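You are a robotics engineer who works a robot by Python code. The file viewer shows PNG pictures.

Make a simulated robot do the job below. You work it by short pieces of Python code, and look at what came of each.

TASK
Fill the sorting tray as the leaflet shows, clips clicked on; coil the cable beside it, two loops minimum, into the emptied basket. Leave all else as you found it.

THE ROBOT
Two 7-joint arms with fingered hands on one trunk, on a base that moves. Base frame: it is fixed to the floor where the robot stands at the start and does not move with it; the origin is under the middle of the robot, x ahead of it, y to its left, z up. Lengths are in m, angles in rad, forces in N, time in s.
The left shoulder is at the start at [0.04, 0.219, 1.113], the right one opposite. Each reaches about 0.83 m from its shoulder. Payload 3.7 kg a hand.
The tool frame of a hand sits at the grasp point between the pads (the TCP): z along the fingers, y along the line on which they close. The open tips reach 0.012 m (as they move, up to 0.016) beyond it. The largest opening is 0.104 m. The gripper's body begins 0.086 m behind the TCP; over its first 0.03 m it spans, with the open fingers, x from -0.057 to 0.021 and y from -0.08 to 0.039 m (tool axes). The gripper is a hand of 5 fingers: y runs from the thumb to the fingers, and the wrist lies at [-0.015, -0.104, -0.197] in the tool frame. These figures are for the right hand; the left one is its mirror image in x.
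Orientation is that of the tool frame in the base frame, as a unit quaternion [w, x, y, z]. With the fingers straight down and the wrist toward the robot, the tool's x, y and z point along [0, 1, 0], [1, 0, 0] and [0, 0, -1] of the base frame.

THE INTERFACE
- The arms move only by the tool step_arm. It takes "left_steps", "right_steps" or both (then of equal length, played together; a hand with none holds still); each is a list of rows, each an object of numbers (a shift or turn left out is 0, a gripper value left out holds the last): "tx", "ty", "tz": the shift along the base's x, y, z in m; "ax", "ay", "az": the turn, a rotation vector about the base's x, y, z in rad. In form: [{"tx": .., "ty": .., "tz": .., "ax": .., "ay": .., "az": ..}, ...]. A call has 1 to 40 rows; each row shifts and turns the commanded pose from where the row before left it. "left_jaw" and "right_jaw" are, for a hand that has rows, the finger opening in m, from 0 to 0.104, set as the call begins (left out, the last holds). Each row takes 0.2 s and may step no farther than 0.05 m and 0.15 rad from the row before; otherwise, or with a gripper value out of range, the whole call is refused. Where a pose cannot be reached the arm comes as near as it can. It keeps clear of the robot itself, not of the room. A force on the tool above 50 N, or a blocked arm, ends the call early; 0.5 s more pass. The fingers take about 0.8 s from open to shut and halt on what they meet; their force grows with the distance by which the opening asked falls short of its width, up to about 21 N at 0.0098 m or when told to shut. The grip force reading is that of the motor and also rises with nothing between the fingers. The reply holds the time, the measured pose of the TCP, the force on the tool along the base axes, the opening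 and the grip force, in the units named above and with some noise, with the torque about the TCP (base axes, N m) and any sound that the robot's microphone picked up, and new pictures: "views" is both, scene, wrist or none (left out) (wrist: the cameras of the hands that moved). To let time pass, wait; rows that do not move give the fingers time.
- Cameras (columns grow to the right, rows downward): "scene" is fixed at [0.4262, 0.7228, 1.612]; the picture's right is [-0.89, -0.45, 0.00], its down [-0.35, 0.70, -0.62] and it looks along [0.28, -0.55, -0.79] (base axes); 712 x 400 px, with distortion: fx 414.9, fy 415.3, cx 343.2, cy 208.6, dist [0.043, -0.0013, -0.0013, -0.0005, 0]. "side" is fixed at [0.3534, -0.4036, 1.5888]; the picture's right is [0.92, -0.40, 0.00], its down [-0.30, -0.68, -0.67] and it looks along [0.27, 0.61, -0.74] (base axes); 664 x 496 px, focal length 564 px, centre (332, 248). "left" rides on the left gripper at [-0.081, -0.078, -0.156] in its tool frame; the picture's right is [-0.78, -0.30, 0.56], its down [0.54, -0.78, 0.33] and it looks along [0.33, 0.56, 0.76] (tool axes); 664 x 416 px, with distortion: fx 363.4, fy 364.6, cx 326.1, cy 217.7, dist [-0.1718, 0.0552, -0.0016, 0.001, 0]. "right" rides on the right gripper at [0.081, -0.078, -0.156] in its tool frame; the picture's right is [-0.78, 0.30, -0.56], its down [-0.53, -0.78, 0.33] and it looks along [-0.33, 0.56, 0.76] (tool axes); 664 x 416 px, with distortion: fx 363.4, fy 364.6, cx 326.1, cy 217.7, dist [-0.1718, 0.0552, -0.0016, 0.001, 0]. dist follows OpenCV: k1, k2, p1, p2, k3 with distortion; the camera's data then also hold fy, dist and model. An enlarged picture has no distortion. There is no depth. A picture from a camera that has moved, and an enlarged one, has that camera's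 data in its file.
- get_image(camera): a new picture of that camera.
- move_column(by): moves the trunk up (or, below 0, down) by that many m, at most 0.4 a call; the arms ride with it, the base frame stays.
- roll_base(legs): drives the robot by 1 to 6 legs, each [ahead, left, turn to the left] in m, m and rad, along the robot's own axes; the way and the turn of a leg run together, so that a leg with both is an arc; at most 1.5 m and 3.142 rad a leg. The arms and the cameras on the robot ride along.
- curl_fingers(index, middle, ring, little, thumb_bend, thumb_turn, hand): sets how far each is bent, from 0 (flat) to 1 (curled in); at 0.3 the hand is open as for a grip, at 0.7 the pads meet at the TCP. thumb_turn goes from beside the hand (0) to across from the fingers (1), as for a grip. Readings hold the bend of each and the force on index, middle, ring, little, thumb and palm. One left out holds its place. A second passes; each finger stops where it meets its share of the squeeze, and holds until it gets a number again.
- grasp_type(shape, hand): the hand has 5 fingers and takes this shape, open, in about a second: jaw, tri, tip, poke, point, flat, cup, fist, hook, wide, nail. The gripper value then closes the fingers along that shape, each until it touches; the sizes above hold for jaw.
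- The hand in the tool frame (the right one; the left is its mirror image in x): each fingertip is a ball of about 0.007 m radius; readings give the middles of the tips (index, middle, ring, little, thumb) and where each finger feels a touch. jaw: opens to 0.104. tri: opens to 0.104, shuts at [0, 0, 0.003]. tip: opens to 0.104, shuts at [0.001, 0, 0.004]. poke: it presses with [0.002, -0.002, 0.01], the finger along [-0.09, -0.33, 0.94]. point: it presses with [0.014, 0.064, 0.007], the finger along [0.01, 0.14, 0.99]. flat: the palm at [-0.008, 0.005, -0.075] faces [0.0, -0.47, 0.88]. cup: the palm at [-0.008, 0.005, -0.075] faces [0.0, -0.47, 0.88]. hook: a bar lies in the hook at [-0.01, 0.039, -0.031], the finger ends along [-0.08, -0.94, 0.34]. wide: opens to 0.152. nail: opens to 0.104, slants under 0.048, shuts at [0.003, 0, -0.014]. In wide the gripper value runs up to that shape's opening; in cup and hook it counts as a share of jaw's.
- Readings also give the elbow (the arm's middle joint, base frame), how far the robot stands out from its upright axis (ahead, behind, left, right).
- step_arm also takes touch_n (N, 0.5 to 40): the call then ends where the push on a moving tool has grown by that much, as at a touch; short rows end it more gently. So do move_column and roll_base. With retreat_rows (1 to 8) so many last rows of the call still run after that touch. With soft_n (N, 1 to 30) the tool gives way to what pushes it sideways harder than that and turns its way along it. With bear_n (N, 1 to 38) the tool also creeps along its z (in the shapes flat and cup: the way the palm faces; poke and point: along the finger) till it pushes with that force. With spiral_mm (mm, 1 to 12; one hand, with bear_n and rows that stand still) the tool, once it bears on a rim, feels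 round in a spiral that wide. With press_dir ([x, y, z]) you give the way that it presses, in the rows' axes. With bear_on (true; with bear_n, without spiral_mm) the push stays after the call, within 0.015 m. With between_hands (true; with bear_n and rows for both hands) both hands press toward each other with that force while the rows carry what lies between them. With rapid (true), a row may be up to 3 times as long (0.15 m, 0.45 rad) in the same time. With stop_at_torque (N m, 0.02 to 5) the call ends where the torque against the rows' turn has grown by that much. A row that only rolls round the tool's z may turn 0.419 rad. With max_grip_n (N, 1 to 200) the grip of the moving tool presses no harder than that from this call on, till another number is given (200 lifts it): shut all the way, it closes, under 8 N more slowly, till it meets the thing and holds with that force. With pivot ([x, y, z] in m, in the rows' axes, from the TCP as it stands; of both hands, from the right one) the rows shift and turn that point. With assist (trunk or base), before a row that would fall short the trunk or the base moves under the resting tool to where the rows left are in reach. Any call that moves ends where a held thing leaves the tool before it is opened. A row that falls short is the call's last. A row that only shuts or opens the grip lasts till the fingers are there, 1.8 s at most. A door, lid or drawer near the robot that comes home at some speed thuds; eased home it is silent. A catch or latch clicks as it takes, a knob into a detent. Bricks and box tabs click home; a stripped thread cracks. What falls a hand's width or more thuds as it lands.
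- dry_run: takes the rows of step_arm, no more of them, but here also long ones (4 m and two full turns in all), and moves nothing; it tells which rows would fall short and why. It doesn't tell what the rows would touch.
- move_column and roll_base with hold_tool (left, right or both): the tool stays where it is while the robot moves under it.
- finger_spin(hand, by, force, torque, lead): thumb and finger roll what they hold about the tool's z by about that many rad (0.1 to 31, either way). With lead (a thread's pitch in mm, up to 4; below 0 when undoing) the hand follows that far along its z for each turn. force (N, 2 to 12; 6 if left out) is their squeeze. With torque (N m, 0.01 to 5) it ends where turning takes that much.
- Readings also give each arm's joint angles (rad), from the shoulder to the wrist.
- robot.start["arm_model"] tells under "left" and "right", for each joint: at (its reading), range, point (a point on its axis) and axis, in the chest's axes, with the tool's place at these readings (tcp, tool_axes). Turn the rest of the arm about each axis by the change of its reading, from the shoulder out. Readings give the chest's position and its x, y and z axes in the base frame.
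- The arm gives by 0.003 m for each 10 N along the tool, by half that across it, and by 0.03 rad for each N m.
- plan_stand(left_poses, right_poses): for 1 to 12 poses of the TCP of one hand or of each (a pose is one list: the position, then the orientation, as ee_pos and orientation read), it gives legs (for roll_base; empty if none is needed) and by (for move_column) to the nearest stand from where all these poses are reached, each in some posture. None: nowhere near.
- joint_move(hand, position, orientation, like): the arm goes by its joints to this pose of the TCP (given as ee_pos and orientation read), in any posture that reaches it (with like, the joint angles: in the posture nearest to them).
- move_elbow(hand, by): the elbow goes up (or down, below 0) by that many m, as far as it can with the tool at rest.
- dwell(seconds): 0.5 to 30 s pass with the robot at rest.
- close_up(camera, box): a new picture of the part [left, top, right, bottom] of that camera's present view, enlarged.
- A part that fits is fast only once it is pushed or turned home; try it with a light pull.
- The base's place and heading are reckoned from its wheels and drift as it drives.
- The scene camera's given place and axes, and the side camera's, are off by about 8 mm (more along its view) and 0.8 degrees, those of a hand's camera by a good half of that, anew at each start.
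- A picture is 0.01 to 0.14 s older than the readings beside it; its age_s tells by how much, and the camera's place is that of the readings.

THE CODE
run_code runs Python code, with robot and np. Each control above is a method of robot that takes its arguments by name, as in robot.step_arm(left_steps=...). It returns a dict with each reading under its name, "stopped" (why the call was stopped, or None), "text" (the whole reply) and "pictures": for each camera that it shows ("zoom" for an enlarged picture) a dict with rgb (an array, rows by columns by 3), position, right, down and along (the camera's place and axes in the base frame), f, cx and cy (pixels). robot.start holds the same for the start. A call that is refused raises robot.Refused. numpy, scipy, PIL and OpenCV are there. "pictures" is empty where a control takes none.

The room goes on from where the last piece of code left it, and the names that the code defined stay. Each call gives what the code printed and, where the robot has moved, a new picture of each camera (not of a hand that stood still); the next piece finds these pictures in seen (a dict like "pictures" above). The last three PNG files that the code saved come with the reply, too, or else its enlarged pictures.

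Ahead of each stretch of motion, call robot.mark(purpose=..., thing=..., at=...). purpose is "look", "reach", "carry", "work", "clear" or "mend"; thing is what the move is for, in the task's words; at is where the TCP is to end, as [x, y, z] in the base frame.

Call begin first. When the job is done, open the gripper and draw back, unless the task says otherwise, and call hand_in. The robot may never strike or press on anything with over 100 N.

Request:
begin()

```text
The code runs in /workdir/runs/start0.
clock: 0.0
left_ee_pos: [0.4538, 0.386, 0.99]
left_orientation: [0.0, 0.707, 0.707, -0.001]
left_force: [-0.1, -0.2, 0.0]
left_moment: [0.01, 0.0, -0.02]
left_finger_gap: 0.1035
left_grasp_force: 0.1
left_shape: jaw
left_bend: [0.3, 0.3, 0.3, 0.3, 0.3, 0.97]
left_finger forces: [0.0, 0.1, 0.0, 0.0, 0.1, 0.0]
left_fingertips: [[-0.0061, 0.0579, 0.0025], [0.0104, 0.0591, 0.0039], [0.0279, 0.0598, 0.0001], [0.0429, 0.057, -0.0188], [-0.0001, -0.059, 0.0021]]
left_joint angles: [0.632, 1.136, -0.113, 1.991, 1.122, -1.635, 0.428]
left_elbow: [0.1336, 0.505, 1.014]
right_ee_pos: [0.475, -0.1043, 1.0345]
right_orientation: [-0.001, 0.707, 0.707, -0.001]
right_force: [-0.2, 0.4, 0.3]
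right_moment: [0.0, 0.0, 0.0]
right_finger_gap: 0.1033
right_grasp_force: 0.0
right_shape: jaw
right_bend: [0.3, 0.3, 0.3, 0.3, 0.3, 0.97]
right_finger forces: [0.0, 0.0, 0.0, 0.0, 0.1, 0.1]
right_fingertips: [[0.0065, 0.0582, 0.0031], [-0.0116, 0.0593, 0.0039], [-0.0276, 0.0592, -0.0004], [-0.0429, 0.0568, -0.0191], [-0.0007, -0.0594, 0.0021]]
right_joint angles: [1.541, 0.597, -1.114, 2.002, -2.063, 1.815, -1.929]
right_elbow: [0.3143, -0.3817, 1.1126]
trunk travel left (down, up): [-0.35, 0.121]
robot x, y, heading: [-0.0002, -0.0017, 0.003]
stands out: [0.551, 0.374, 0.583, 0.454]
chest position: [0.002, 0.0018, 1.1116]
chest axes: [[1.0, 0.0, -0.0016], [0.0, 1.0, -0.0012], [0.0016, 0.0012, 1.0]]
at 0 s; pictures: scene, right, left, side
```

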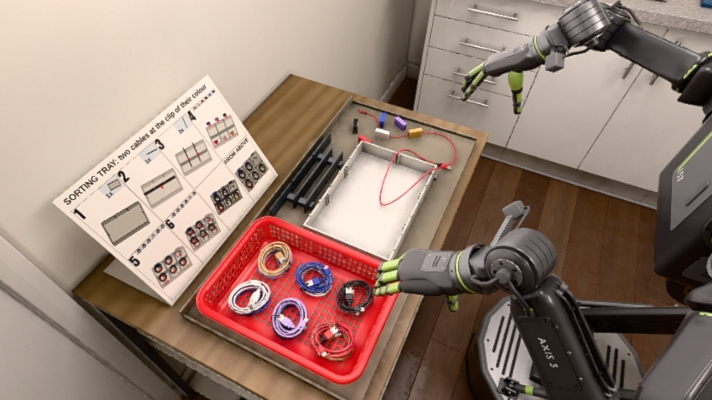

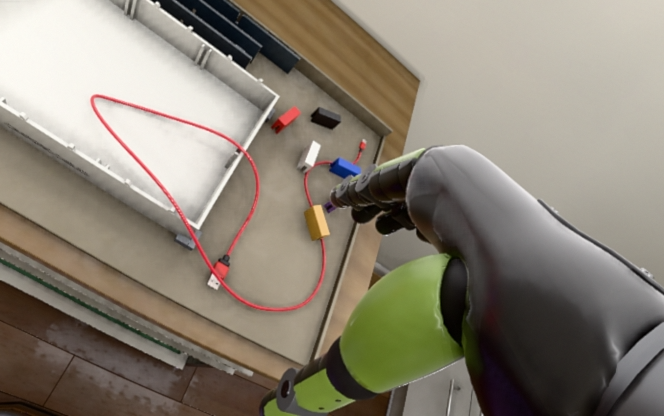

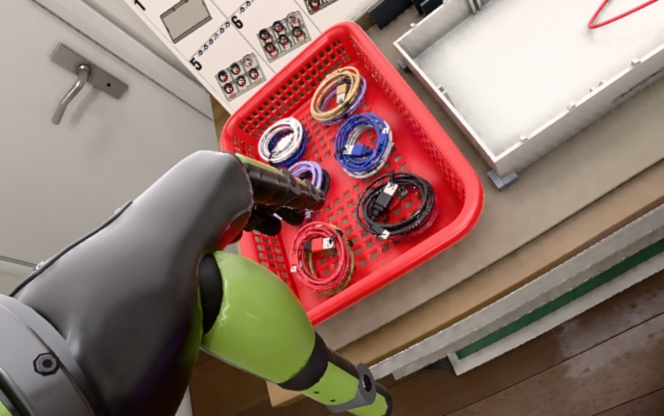

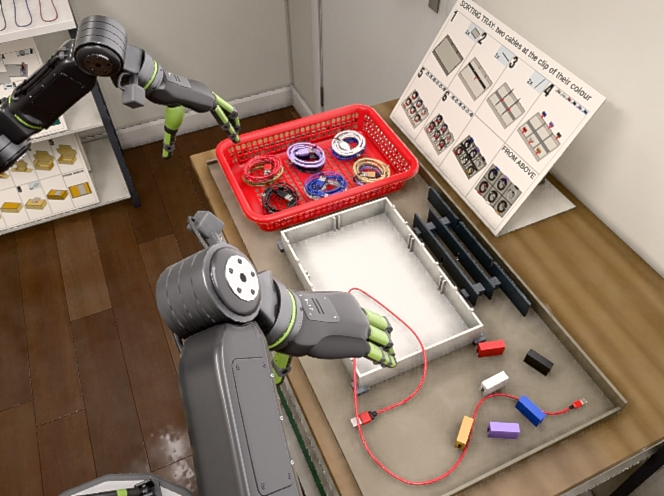

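```python
from PIL import Image
import cv2, json
print(robot.start.keys())
print({k:(v if k!='rgb' else v.shape) for k,v in robot.start['pictures']['scene'].items()})
def save(p,name,s=1):
    im=Image.fromarray(np.asarray(p['rgb']).astype(np.uint8))
    if s!=1: im=im.resize((int(im.width*s),int(im.height*s)),Image.LANCZOS)
    im.save(name)
r=robot.close_up(camera='scene',box=[50,70,290,310]); z1=r['pictures']['zoom']; save(z1,'a.png')
print({k:(v if k!='rgb' else v.shape) for k,v in z1.items()})
r=robot.close_up(camera='side',box=[385,0,615,240]); z2=r['pictures']['zoom']; save(z2,'b.png')
print(r['text'])
```

```text
dict_keys(['stopped', 'text', 'clock', 'left_ee_pos', 'left_orientation', 'left_force', 'left_moment', 'left_finger_gap', 'left_grasp_force', 'left_shape', 'left_bend', 'left_finger forces', 'left_fingertips', 'left_joint angles', 'left_elbow', 'right_ee_pos', 'right_orientation', 'right_force', 'right_moment', 'right_finger_gap', 'right_grasp_force', 'right_shape', 'right_bend', 'right_finger forces', 'right_fingertips', 'right_joint angles', 'right_elbow', 'trunk travel left (down, up)', 'robot x, y, heading', 'stands out', 'chest position', 'chest axes', 'pictures', 'arm_model'])
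{'position': array([0.4262, 0.7228, 1.612 ]), 'right': array([-0.8935, -0.449 ,  0.    ]), 'down': array([-0.3533,  0.7031, -0.6171]), 'along': array([ 0.2771, -0.5514, -0.7869]), 'f': 414.9, 'cx': 343.2, 'cy': 208.6, 'fy': 415.3, 'dist': array([ 0.043 , -0.0013, -0.0013, -0.0005,  0.    ]), 'model': 'radial', 'age_s': 0.03, 'rgb': (400, 712, 3)}
{'position': array([0.4262, 0.7228, 1.612 ]), 'right': array([-0.8935, -0.449 ,  0.    ]), 'down': array([-0.3533,  0.7031, -0.6171]), 'along': array([ 0.2771, -0.5514, -0.7869]), 'f': 691.6, 'cx': 618.4, 'cy': 229.2, 'age_s': 0.03, 'rgb': (398, 712, 3)}
2.07 times; it has an f, cx and cy of its own
at 0 s; pictures: a.png, b.png
```

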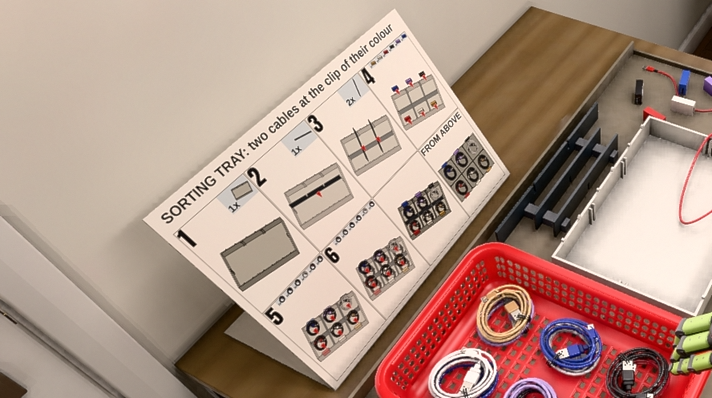

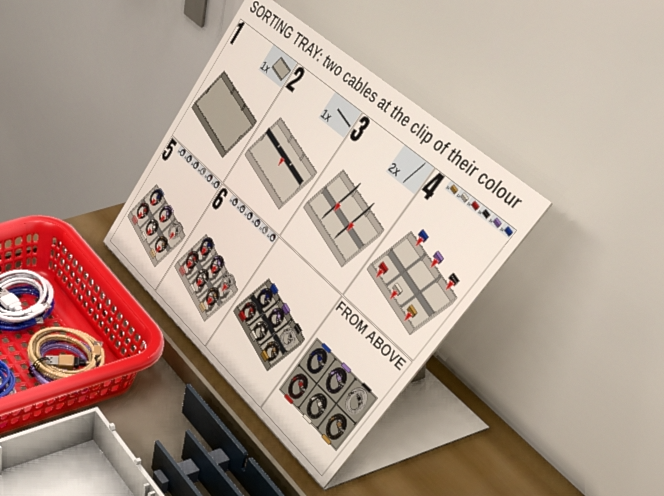

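```python
def zoom(cam,box,name=None,s=1):
    r=robot.close_up(camera=cam,box=box); p=r['pictures']['zoom']
    if name: save(p,name,s)
    return p
zoom('side',[500,90,590,160],'a.png',1.6)
zoom('side',[455,140,545,220],'b.png',1.6)
zoom('scene',[195,85,275,145],'c.png',1.6)
```

```text
at 0 s; pictures: a.png, b.png, c.png
```

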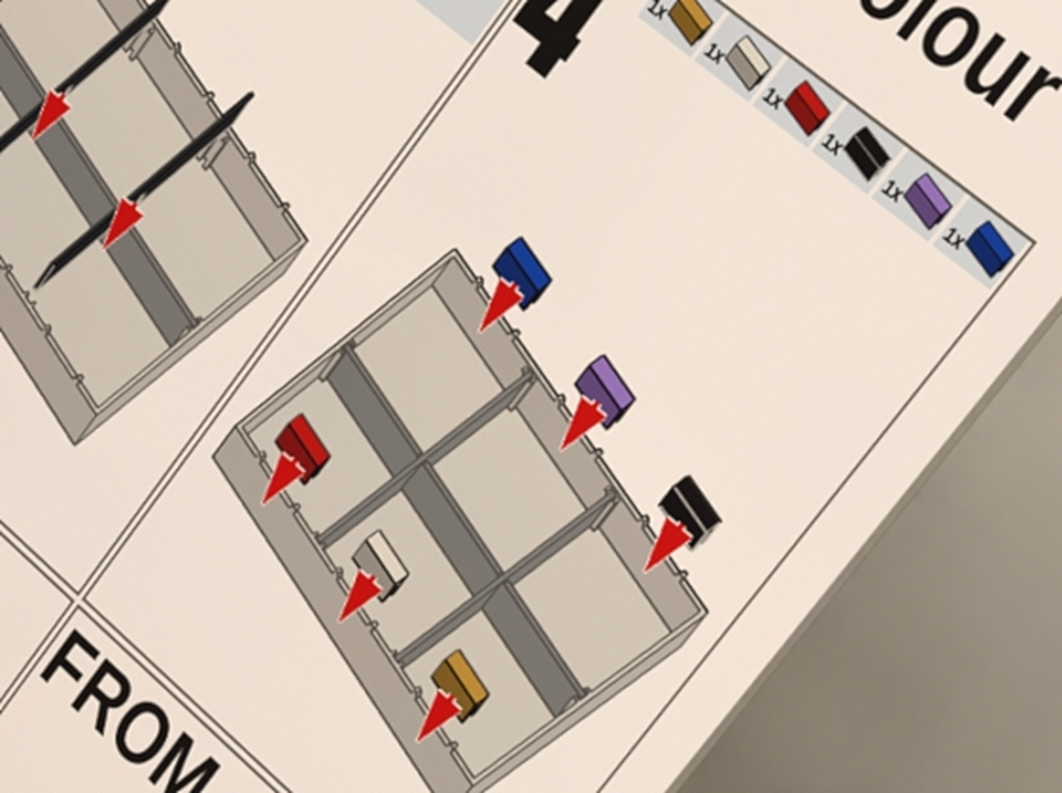

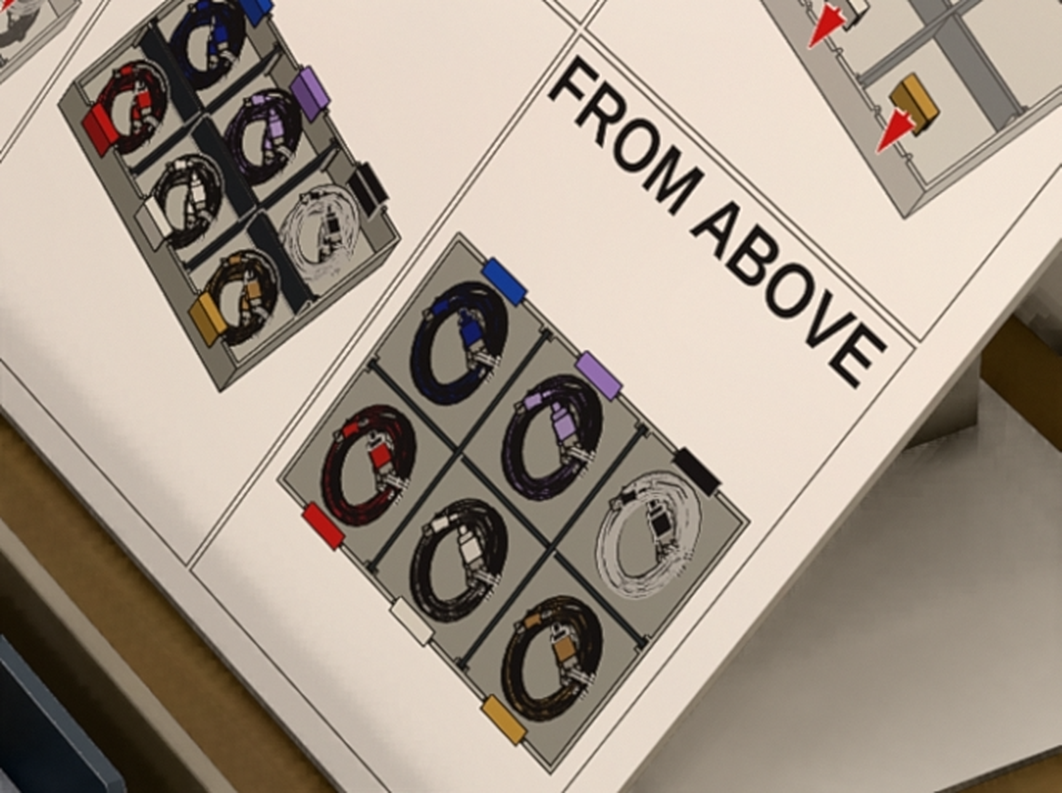

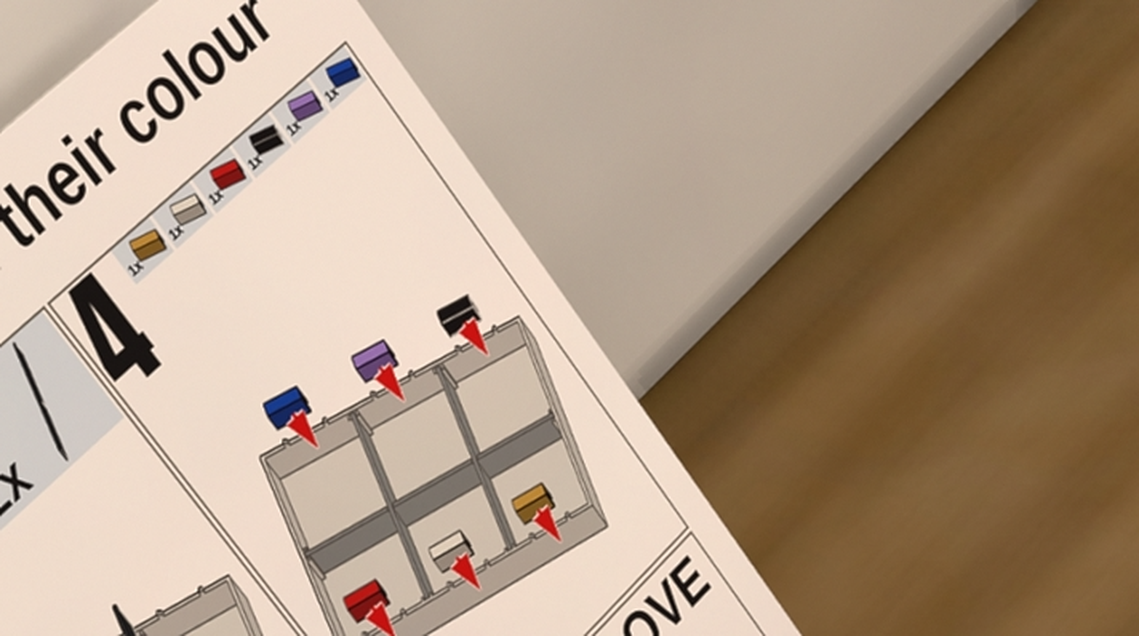

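```python
zoom('side',[435,15,535,100],'a.png',1.6)
zoom('side',[480,55,570,135],'b.png',1.6)
zoom('side',[388,60,488,160],'c.png',1.6)
```

```text
at 0 s; pictures: a.png, b.png, c.png
```

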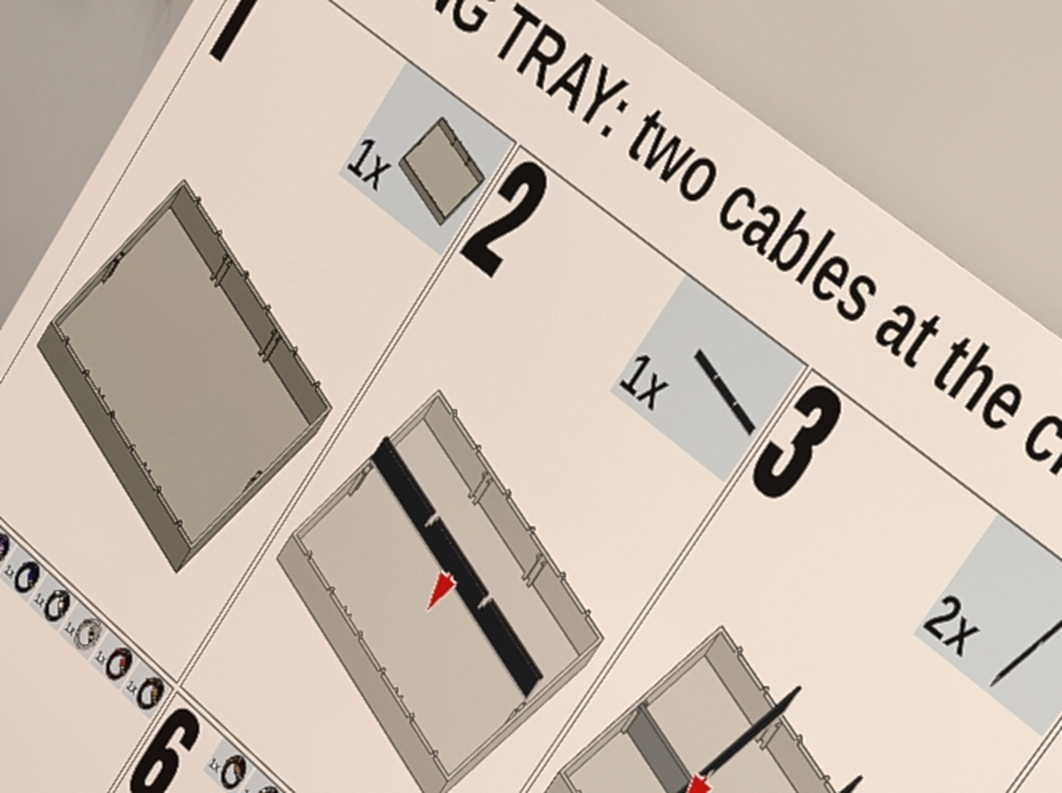

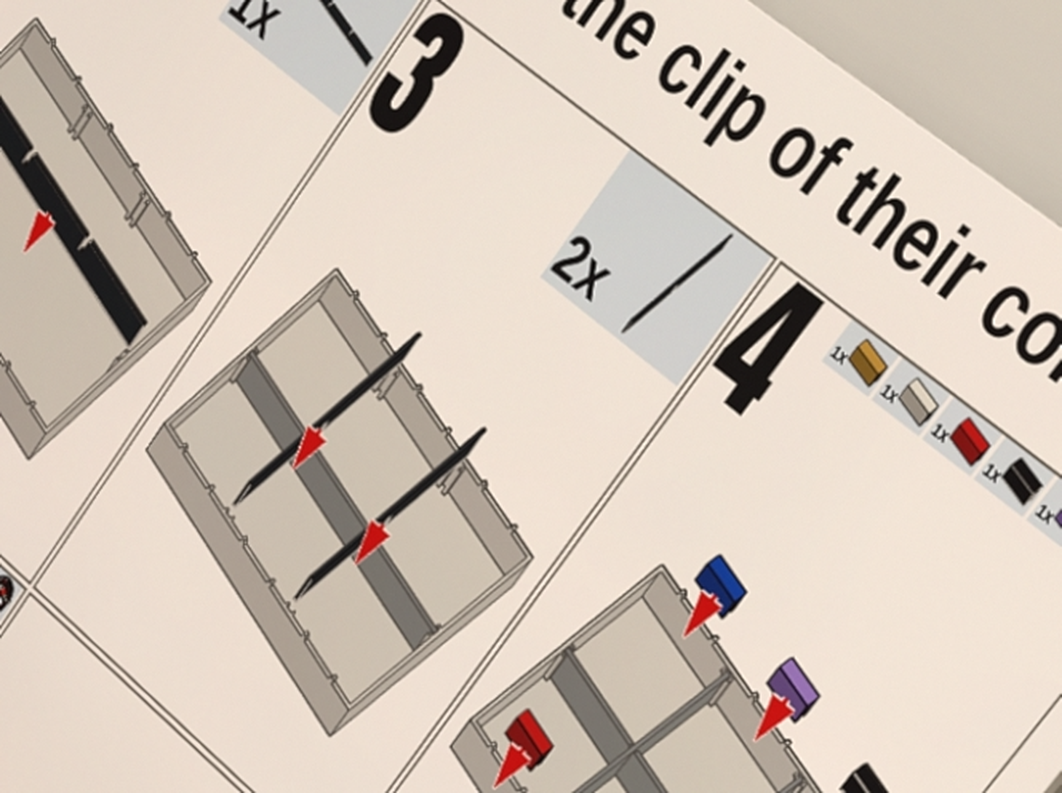

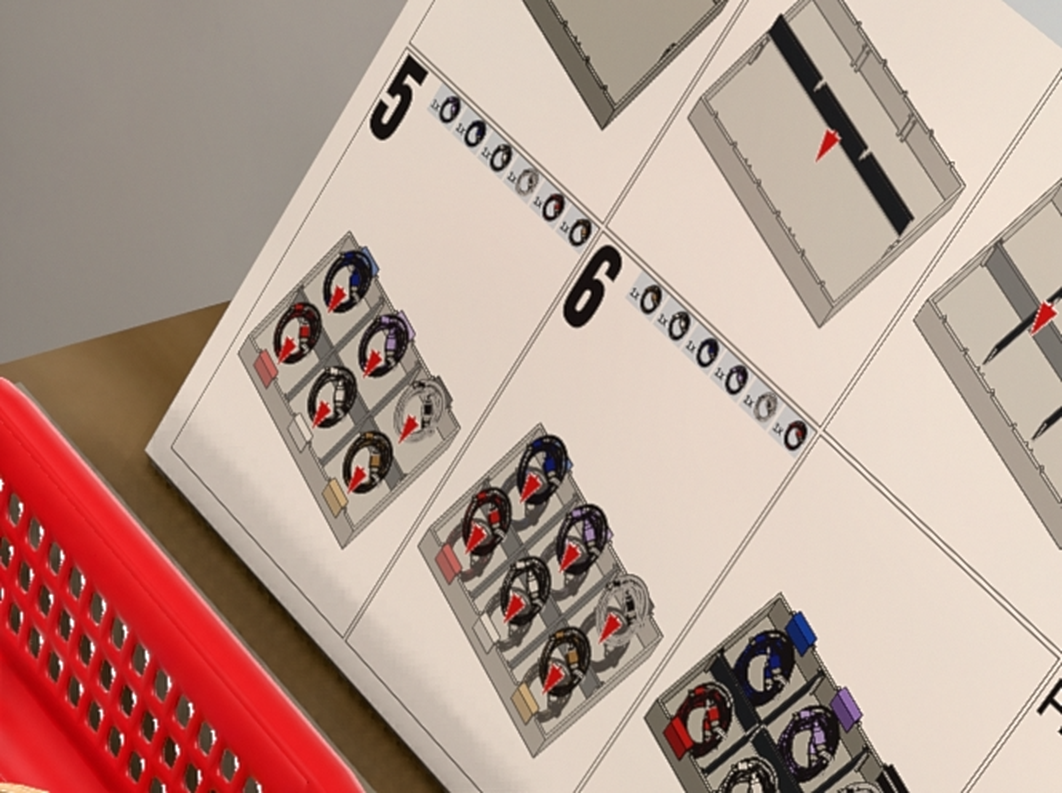

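```python
zoom('side',[395,180,555,320],'a.png',1.6)
zoom('side',[440,320,600,460],'b.png',1.6)
zoom('side',[270,190,500,400],'c.png',1.6)
```

```text
at 0 s; pictures: a.png, b.png, c.png
```

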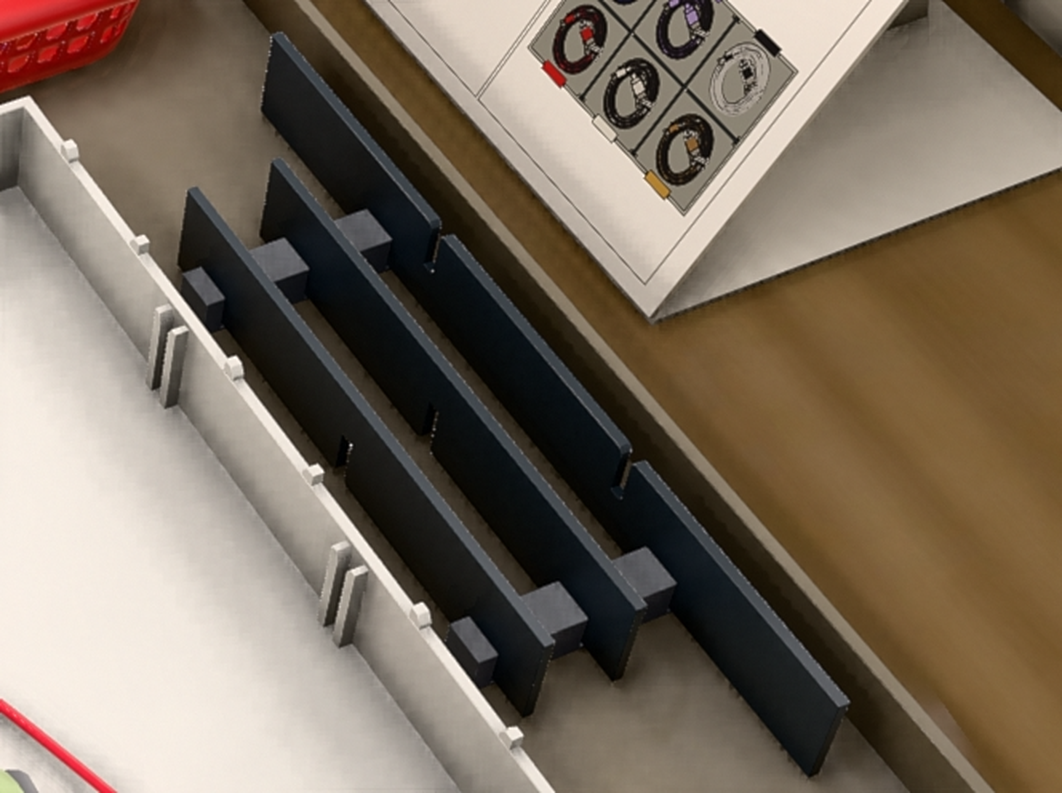

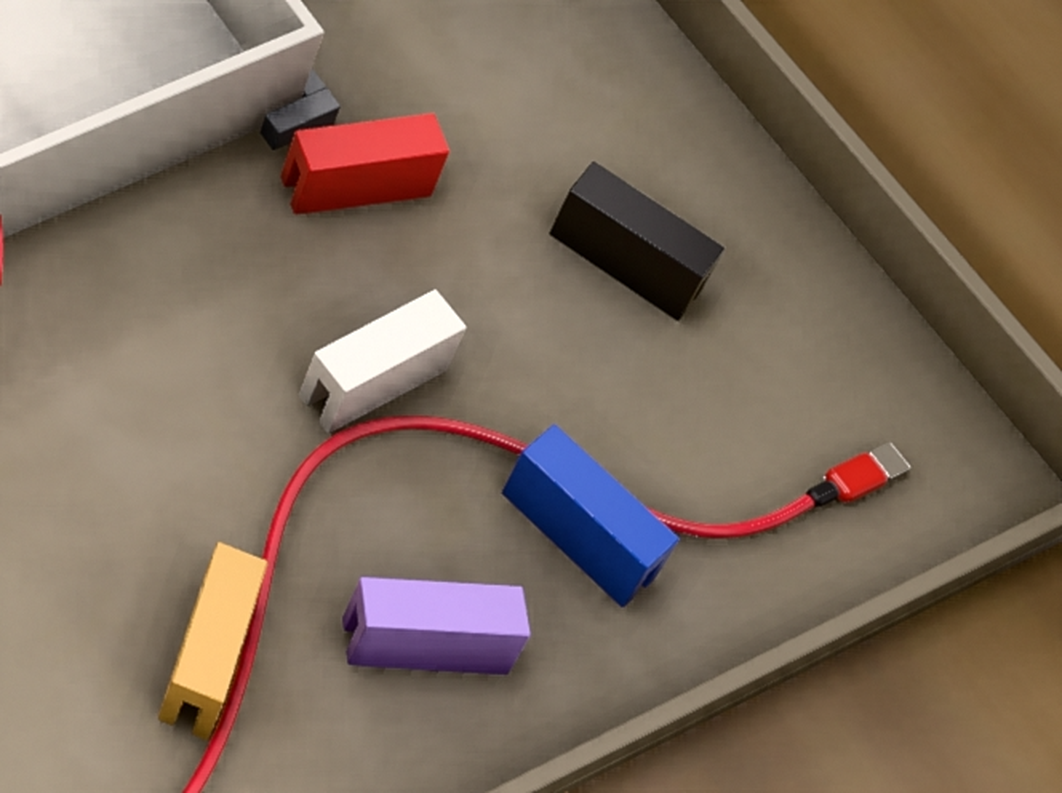

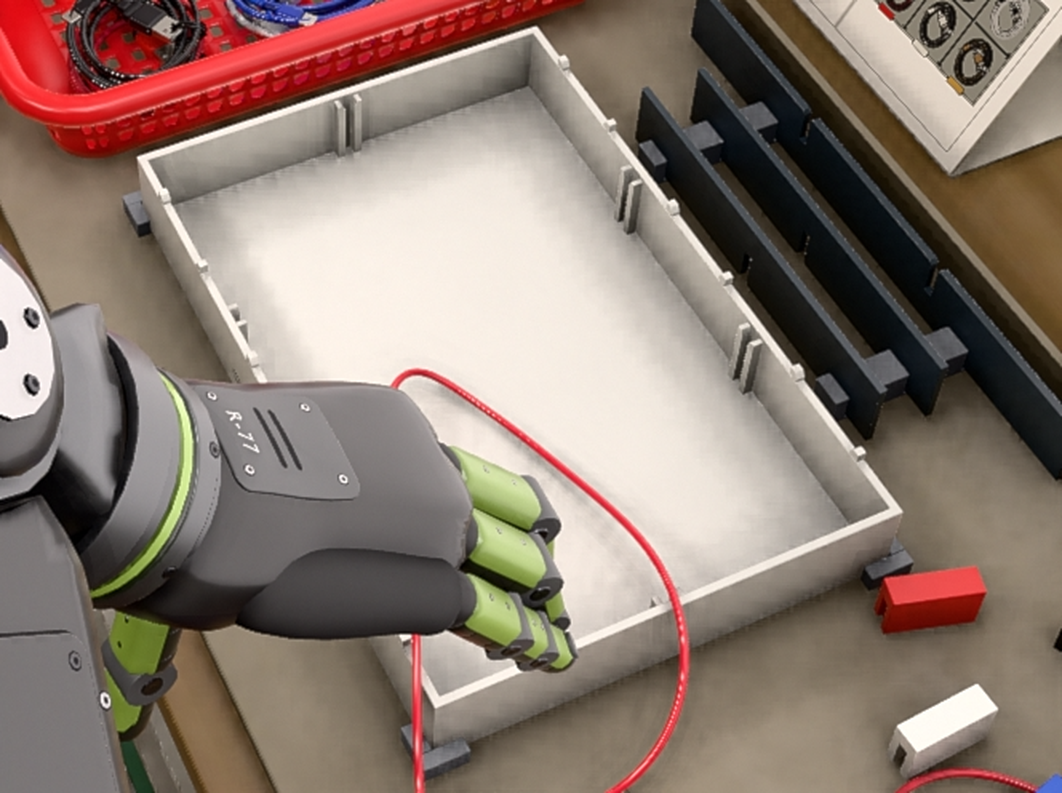

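```python
zoom('scene',[210,225,390,375],'a.png',1.6)
zoom('left',[230,50,460,310],'b.png',1.6)
zoom('side',[230,115,410,225],'c.png',1.6)
```

```text
at 0 s; pictures: a.png, b.png, c.png
```

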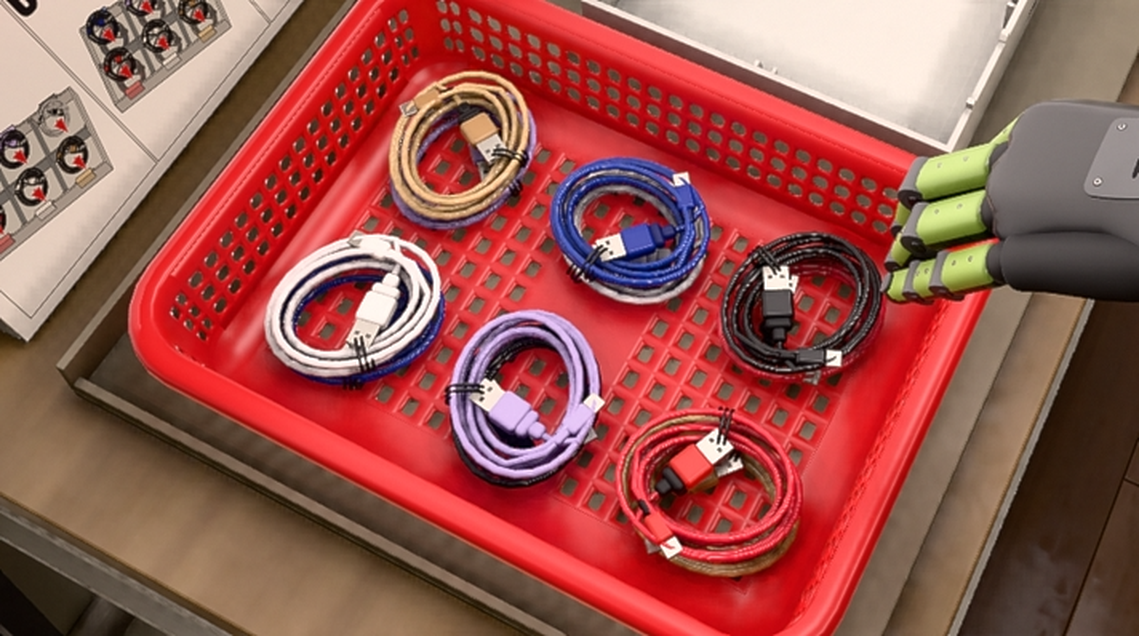

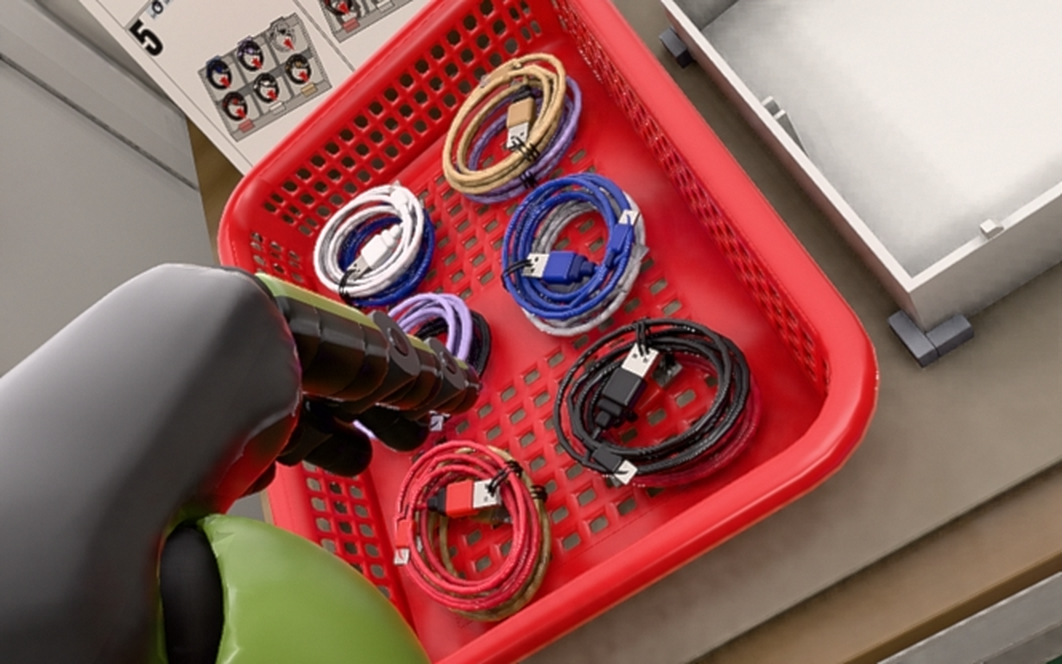

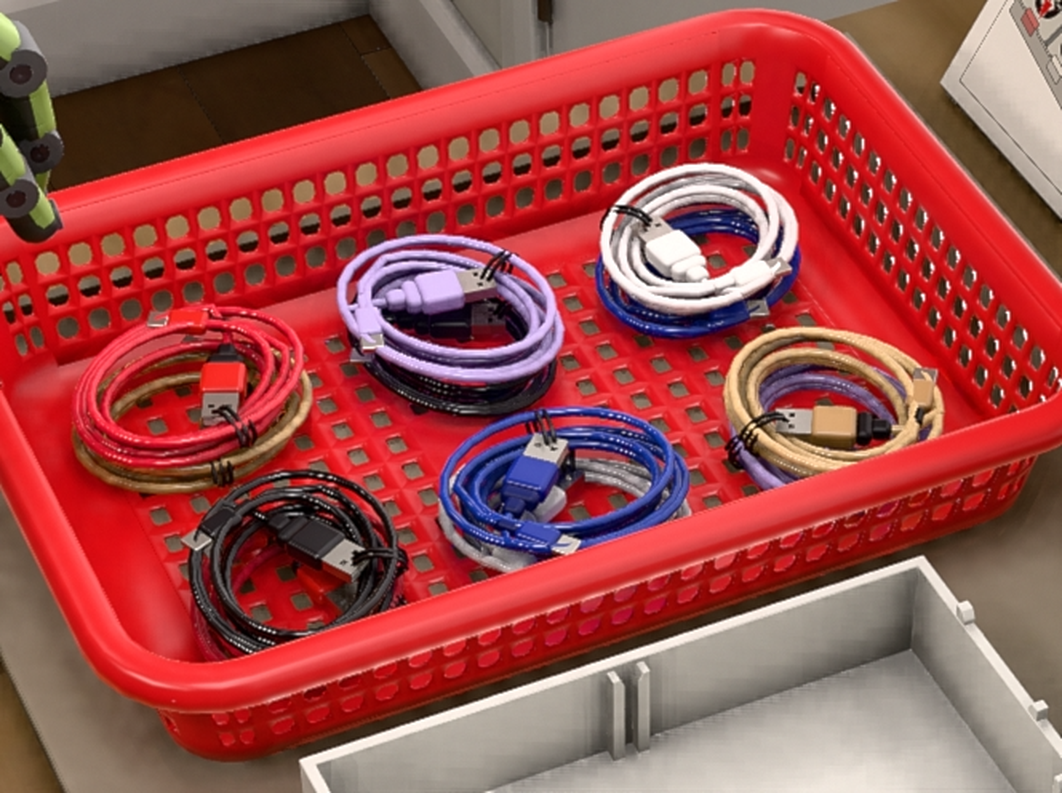

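```python
from scipy.spatial.transform import Rotation as Rot
def ray(p,u,v):
    fx=p['f']; fy=p.get('fy',fx)
    if p.get('dist') is not None:
        K=np.array([[fx,0,p['cx']],[0,fy,p['cy']],[0,0,1.]])
        xy=cv2.undistortPointsIter(np.array([[[u,v]]],float),K,np.array(p['dist'],float),None,None,(cv2.TERM_CRITERIA_COUNT|cv2.TERM_CRITERIA_EPS,50,1e-9))[0,0]
    else: xy=[(u-p['cx'])/fx,(v-p['cy'])/fy]
    d=np.array(p['right'])*xy[0]+np.array(p['down'])*xy[1]+np.array(p['along'])
    return np.array(p['position'],float),d/np.linalg.norm(d)
def proj(p,X):
    X=np.atleast_2d(np.array(X,float))-np.array(p['position'])
    c=np.stack([X@np.array(p['right']),X@np.array(p['down']),X@np.array(p['along'])],1)
    x=c[:,0]/c[:,2]; y=c[:,1]/c[:,2]
    if p.get('dist') is not None:
        k1,k2,p1,p2,k3=p['dist']; r2=x*x+y*y; k=1+k1*r2+k2*r2**2+k3*r2**3
        x,y=x*k+2*p1*x*y+p2*(r2+2*x*x), y*k+p1*(r2+2*y*y)+2*p2*x*y
    return np.stack([p['f']*x+p['cx'],p.get('fy',p['f'])*y+p['cy']],1)
def onz(p,u,v,z):
    o,d=ray(p,u,v); return o+d*(z-o[2])/d[2]
def tri(obs):
    A=np.zeros((3,3)); b=np.zeros(3); rs=[]
    for p,u,v in obs:
        o,d=ray(p,u,v); M=np.eye(3)-np.outer(d,d); A+=M; b+=M@o; rs.append((o,M))
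    X=np.linalg.solve(A,b)
    return X,[float(np.linalg.norm(M@(X-o))) for o,M in rs]
np.set_printoptions(precision=4,suppress=True,linewidth=160)
S0=robot.start['pictures']
zA=zoom('scene',[290,90,480,270],'a.png',2)
zB=zoom('right',[80,0,400,320],'b.png',2)
zC=zoom('side',[330,270,610,496],'c.png',1.6)
for z in (zA,zB,zC): print(z['rgb'].shape,z['f'],z['cx'],z['cy'])
print(robot.start['arm_model'])
```

```text
(398, 712, 3) 920.5 263.8 261.5
(415, 664, 3) 421.1 448.3 284.4
(496, 664, 3) 1238.3 29.1 -48.3
{'left': {'at': [0.63216, 1.13638, -0.11362, 1.99125, 1.12312, -1.63607, 0.42761], 'range': [[-1.15192, 2.96706], [-0.40143, 2.56563], [-2.56563, 2.56563], [0.03491, 2.51327], [-2.86234, 2.86234], [-2.00713, 2.00713], [-3.00197, 3.00197]], 'point': [[0.0382, 0.1493, 0.0008], [0.0382, 0.2179, 0.0009], [0.0619, 0.3042, -0.0313], [0.1345, 0.5048, -0.0962], [0.2102, 0.4821, -0.0421], [0.3466, 0.3995, 0.0772], [0.3798, 0.3996, 0.0334]], 'axis': [[0.0, -1.0, -0.0012], [0.8058, -0.0007, 0.5922], [-0.2492, -0.9075, 0.3381], [0.4424, -0.4172, -0.7939], [-0.6847, 0.4145, -0.5994], [-0.3306, -0.9097, -0.2515], [-0.6035, -0.0011, 0.7974]], 'slides': [False, False, False, False, False, False, False], 'tcp': [0.4514, 0.3848, -0.1198], 'tool_axes': [[0.0, 1.0, 0.0014], [1.0, 0.0, 0.0021], [0.0021, 0.0014, -1.0]]}, 'right': {'at': [1.54043, 0.5962, -1.11282, 2.00102, -2.06333, 1.81584, -1.92841], 'range': [[-1.15192, 2.96706], [-0.40143, 2.56563], [-2.56563, 2.56563], [0.03491, 2.51327], [-2.86234, 2.86234], [-2.00713, 2.00713], [-3.00197, 3.00197]], 'point': [[0.0382, -0.1519, 0.0005], [0.0382, -0.2204, 0.0004], [0.1169, -0.2739, -0.0019], [0.3109, -0.3837, 0.0012], [0.3419, -0.3026, 0.0418], [0.3666, -0.1218, 0.1213], [0.3998, -0.1217, 0.0775]], 'axis': [[0.0, -1.0, -0.0012], [-0.0288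, 0.0012, -0.9996], [0.8271, -0.5615, -0.0245], [-0.2224, -0.3669, 0.9033], [0.1241, 0.9083, 0.3995], [-0.7469, 0.3506, -0.565], [0.6036, 0.001, -0.7973]], 'slides': [False, False, False, False, False, False, False], 'tcp': [0.4715, -0.1065, -0.0757], 'tool_axes': [[-0.0001, 1.0, 0.0012], [1.0, 0.0001, 0.0022], [0.0022, 0.0012, -1.0]]}}
at 0 s; pictures: a.png, b.png, c.png
```

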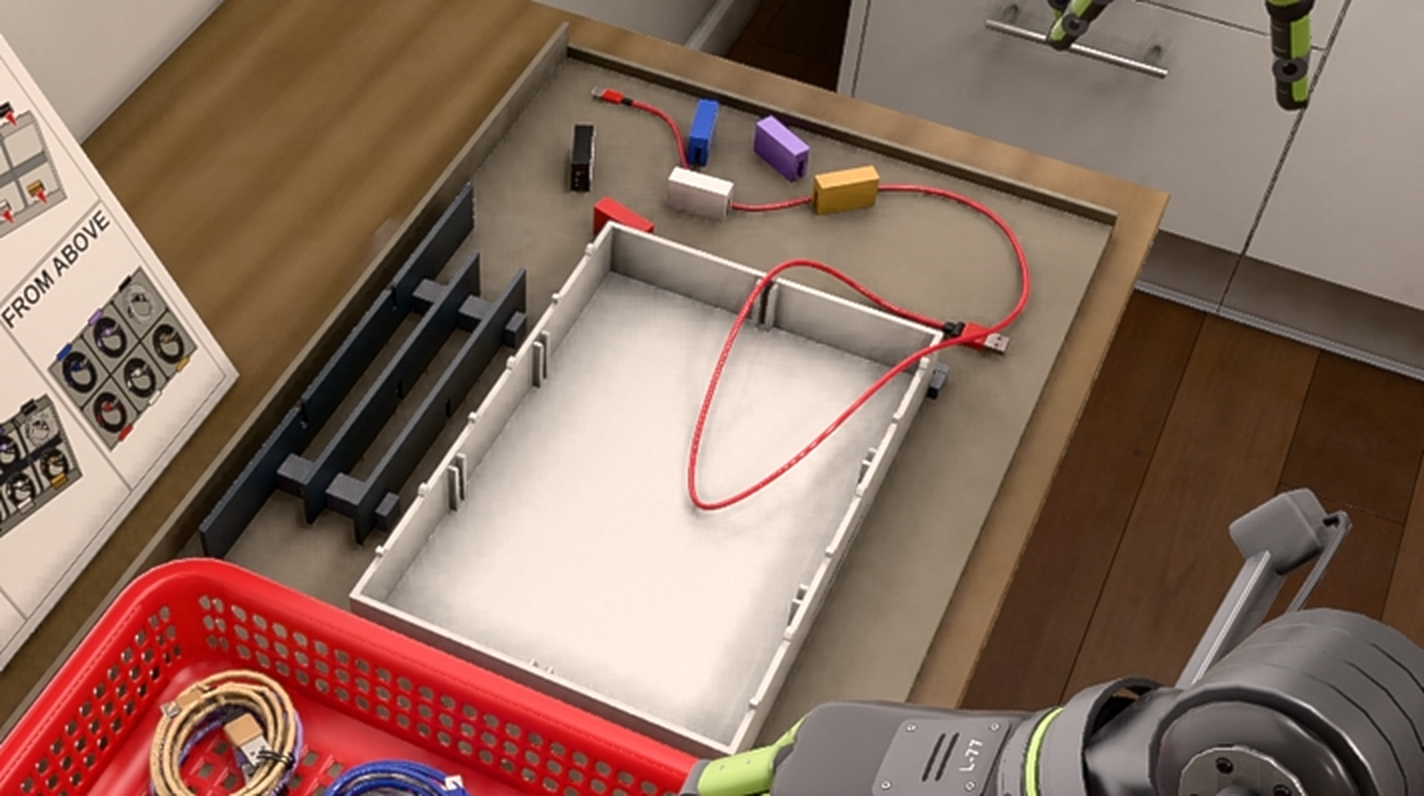

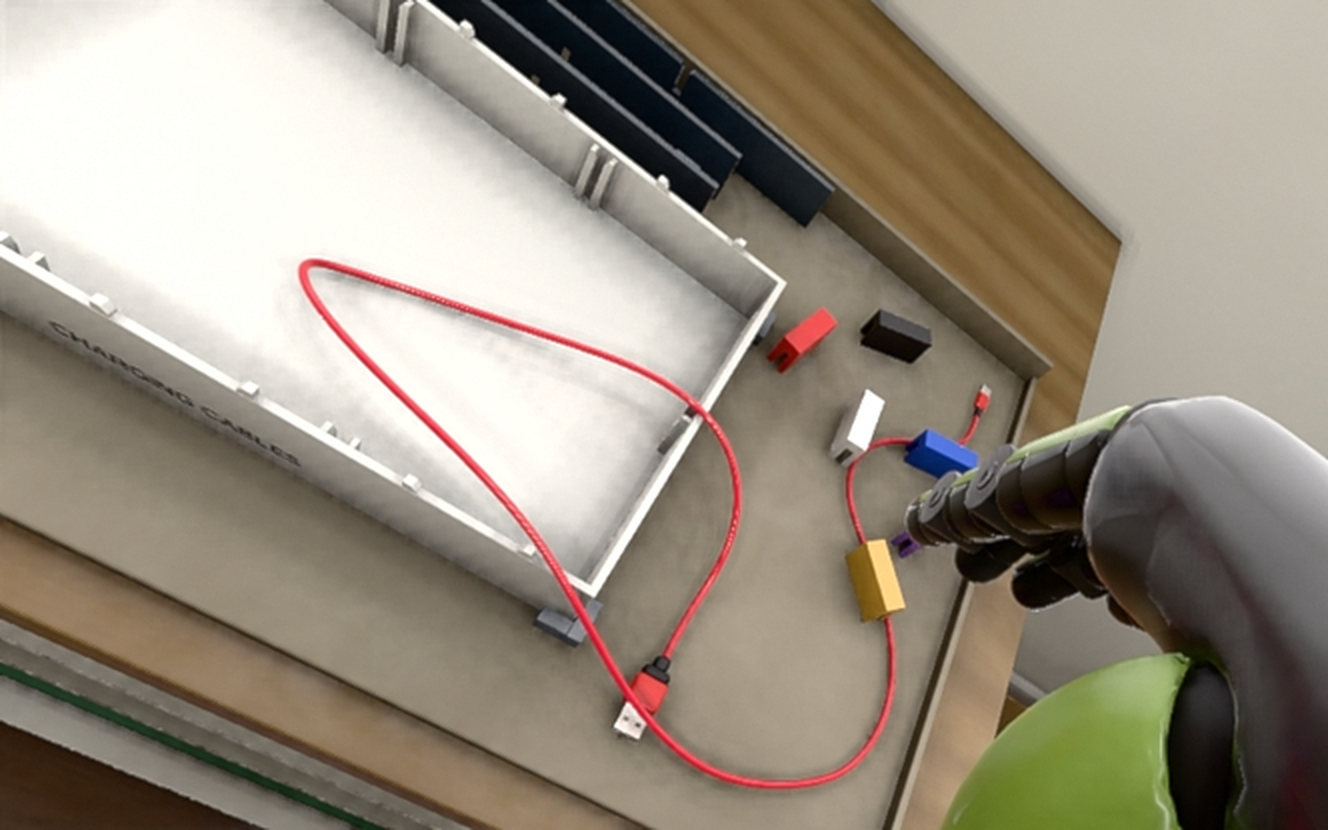

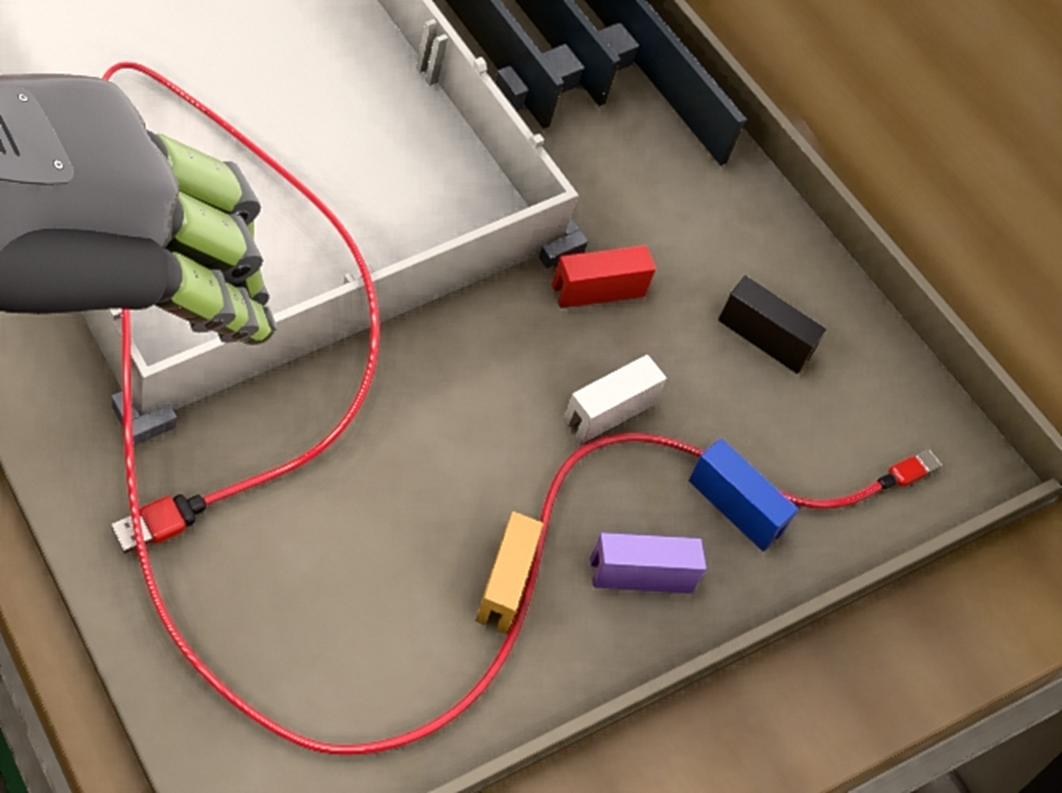

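```python
for nm,a,b,c in [('FR',(611,223),(786,283),(577,194)),('NR',(943,331),(594,596),(145,377))]:
    o=[(zA,a[0]/2,a[1]/2),(zB,b[0]/2,b[1]/2),(zC,c[0]/1.6,c[1]/1.6)]
    print(nm,tri(o)); print('  AB',tri(o[:2]),'\n  AC',tri([o[0],o[2]]),'\n  BC',tri(o[1:]))
zD=zoom('left',[380,0,664,200],'a.png',2)
zE=zoom('side',[265,185,425,305],'b.png',2)
zF=zoom('scene',[290,190,430,270],'c.png',2)
```

```text
FR (array([ 0.7603, -0.0425,  0.8535]), [0.008679669426510014, 0.003523151959389054, 0.008633208486450862])
  AB (array([ 0.7569, -0.044 ,  0.8506]), [0.004891814240811672, 0.004891814240811742]) 
  AC (array([ 0.7603, -0.04  ,  0.8538]), [0.008392191826614067, 0.008392191826613894]) 
  BC (array([ 0.7645, -0.0435,  0.8552]), [0.004878612006172139, 0.00487861200617212])
NR (array([ 0.5485, -0.0454,  0.8502]), [0.004101565702619552, 0.004136846789411232, 0.0071592542729967045])
  AB (array([ 0.5463, -0.0482,  0.8453]), [0.0010006750383954334, 0.0010006750383956561]) 
  AC (array([ 0.5498, -0.043 ,  0.8515]), [0.005317777150881335, 0.005317777150881293]) 
  BC (array([ 0.5491, -0.0466,  0.8544]), [0.005382451906188082, 0.005382451906188008])
at 0 s; pictures: a.png, b.png, c.png
```

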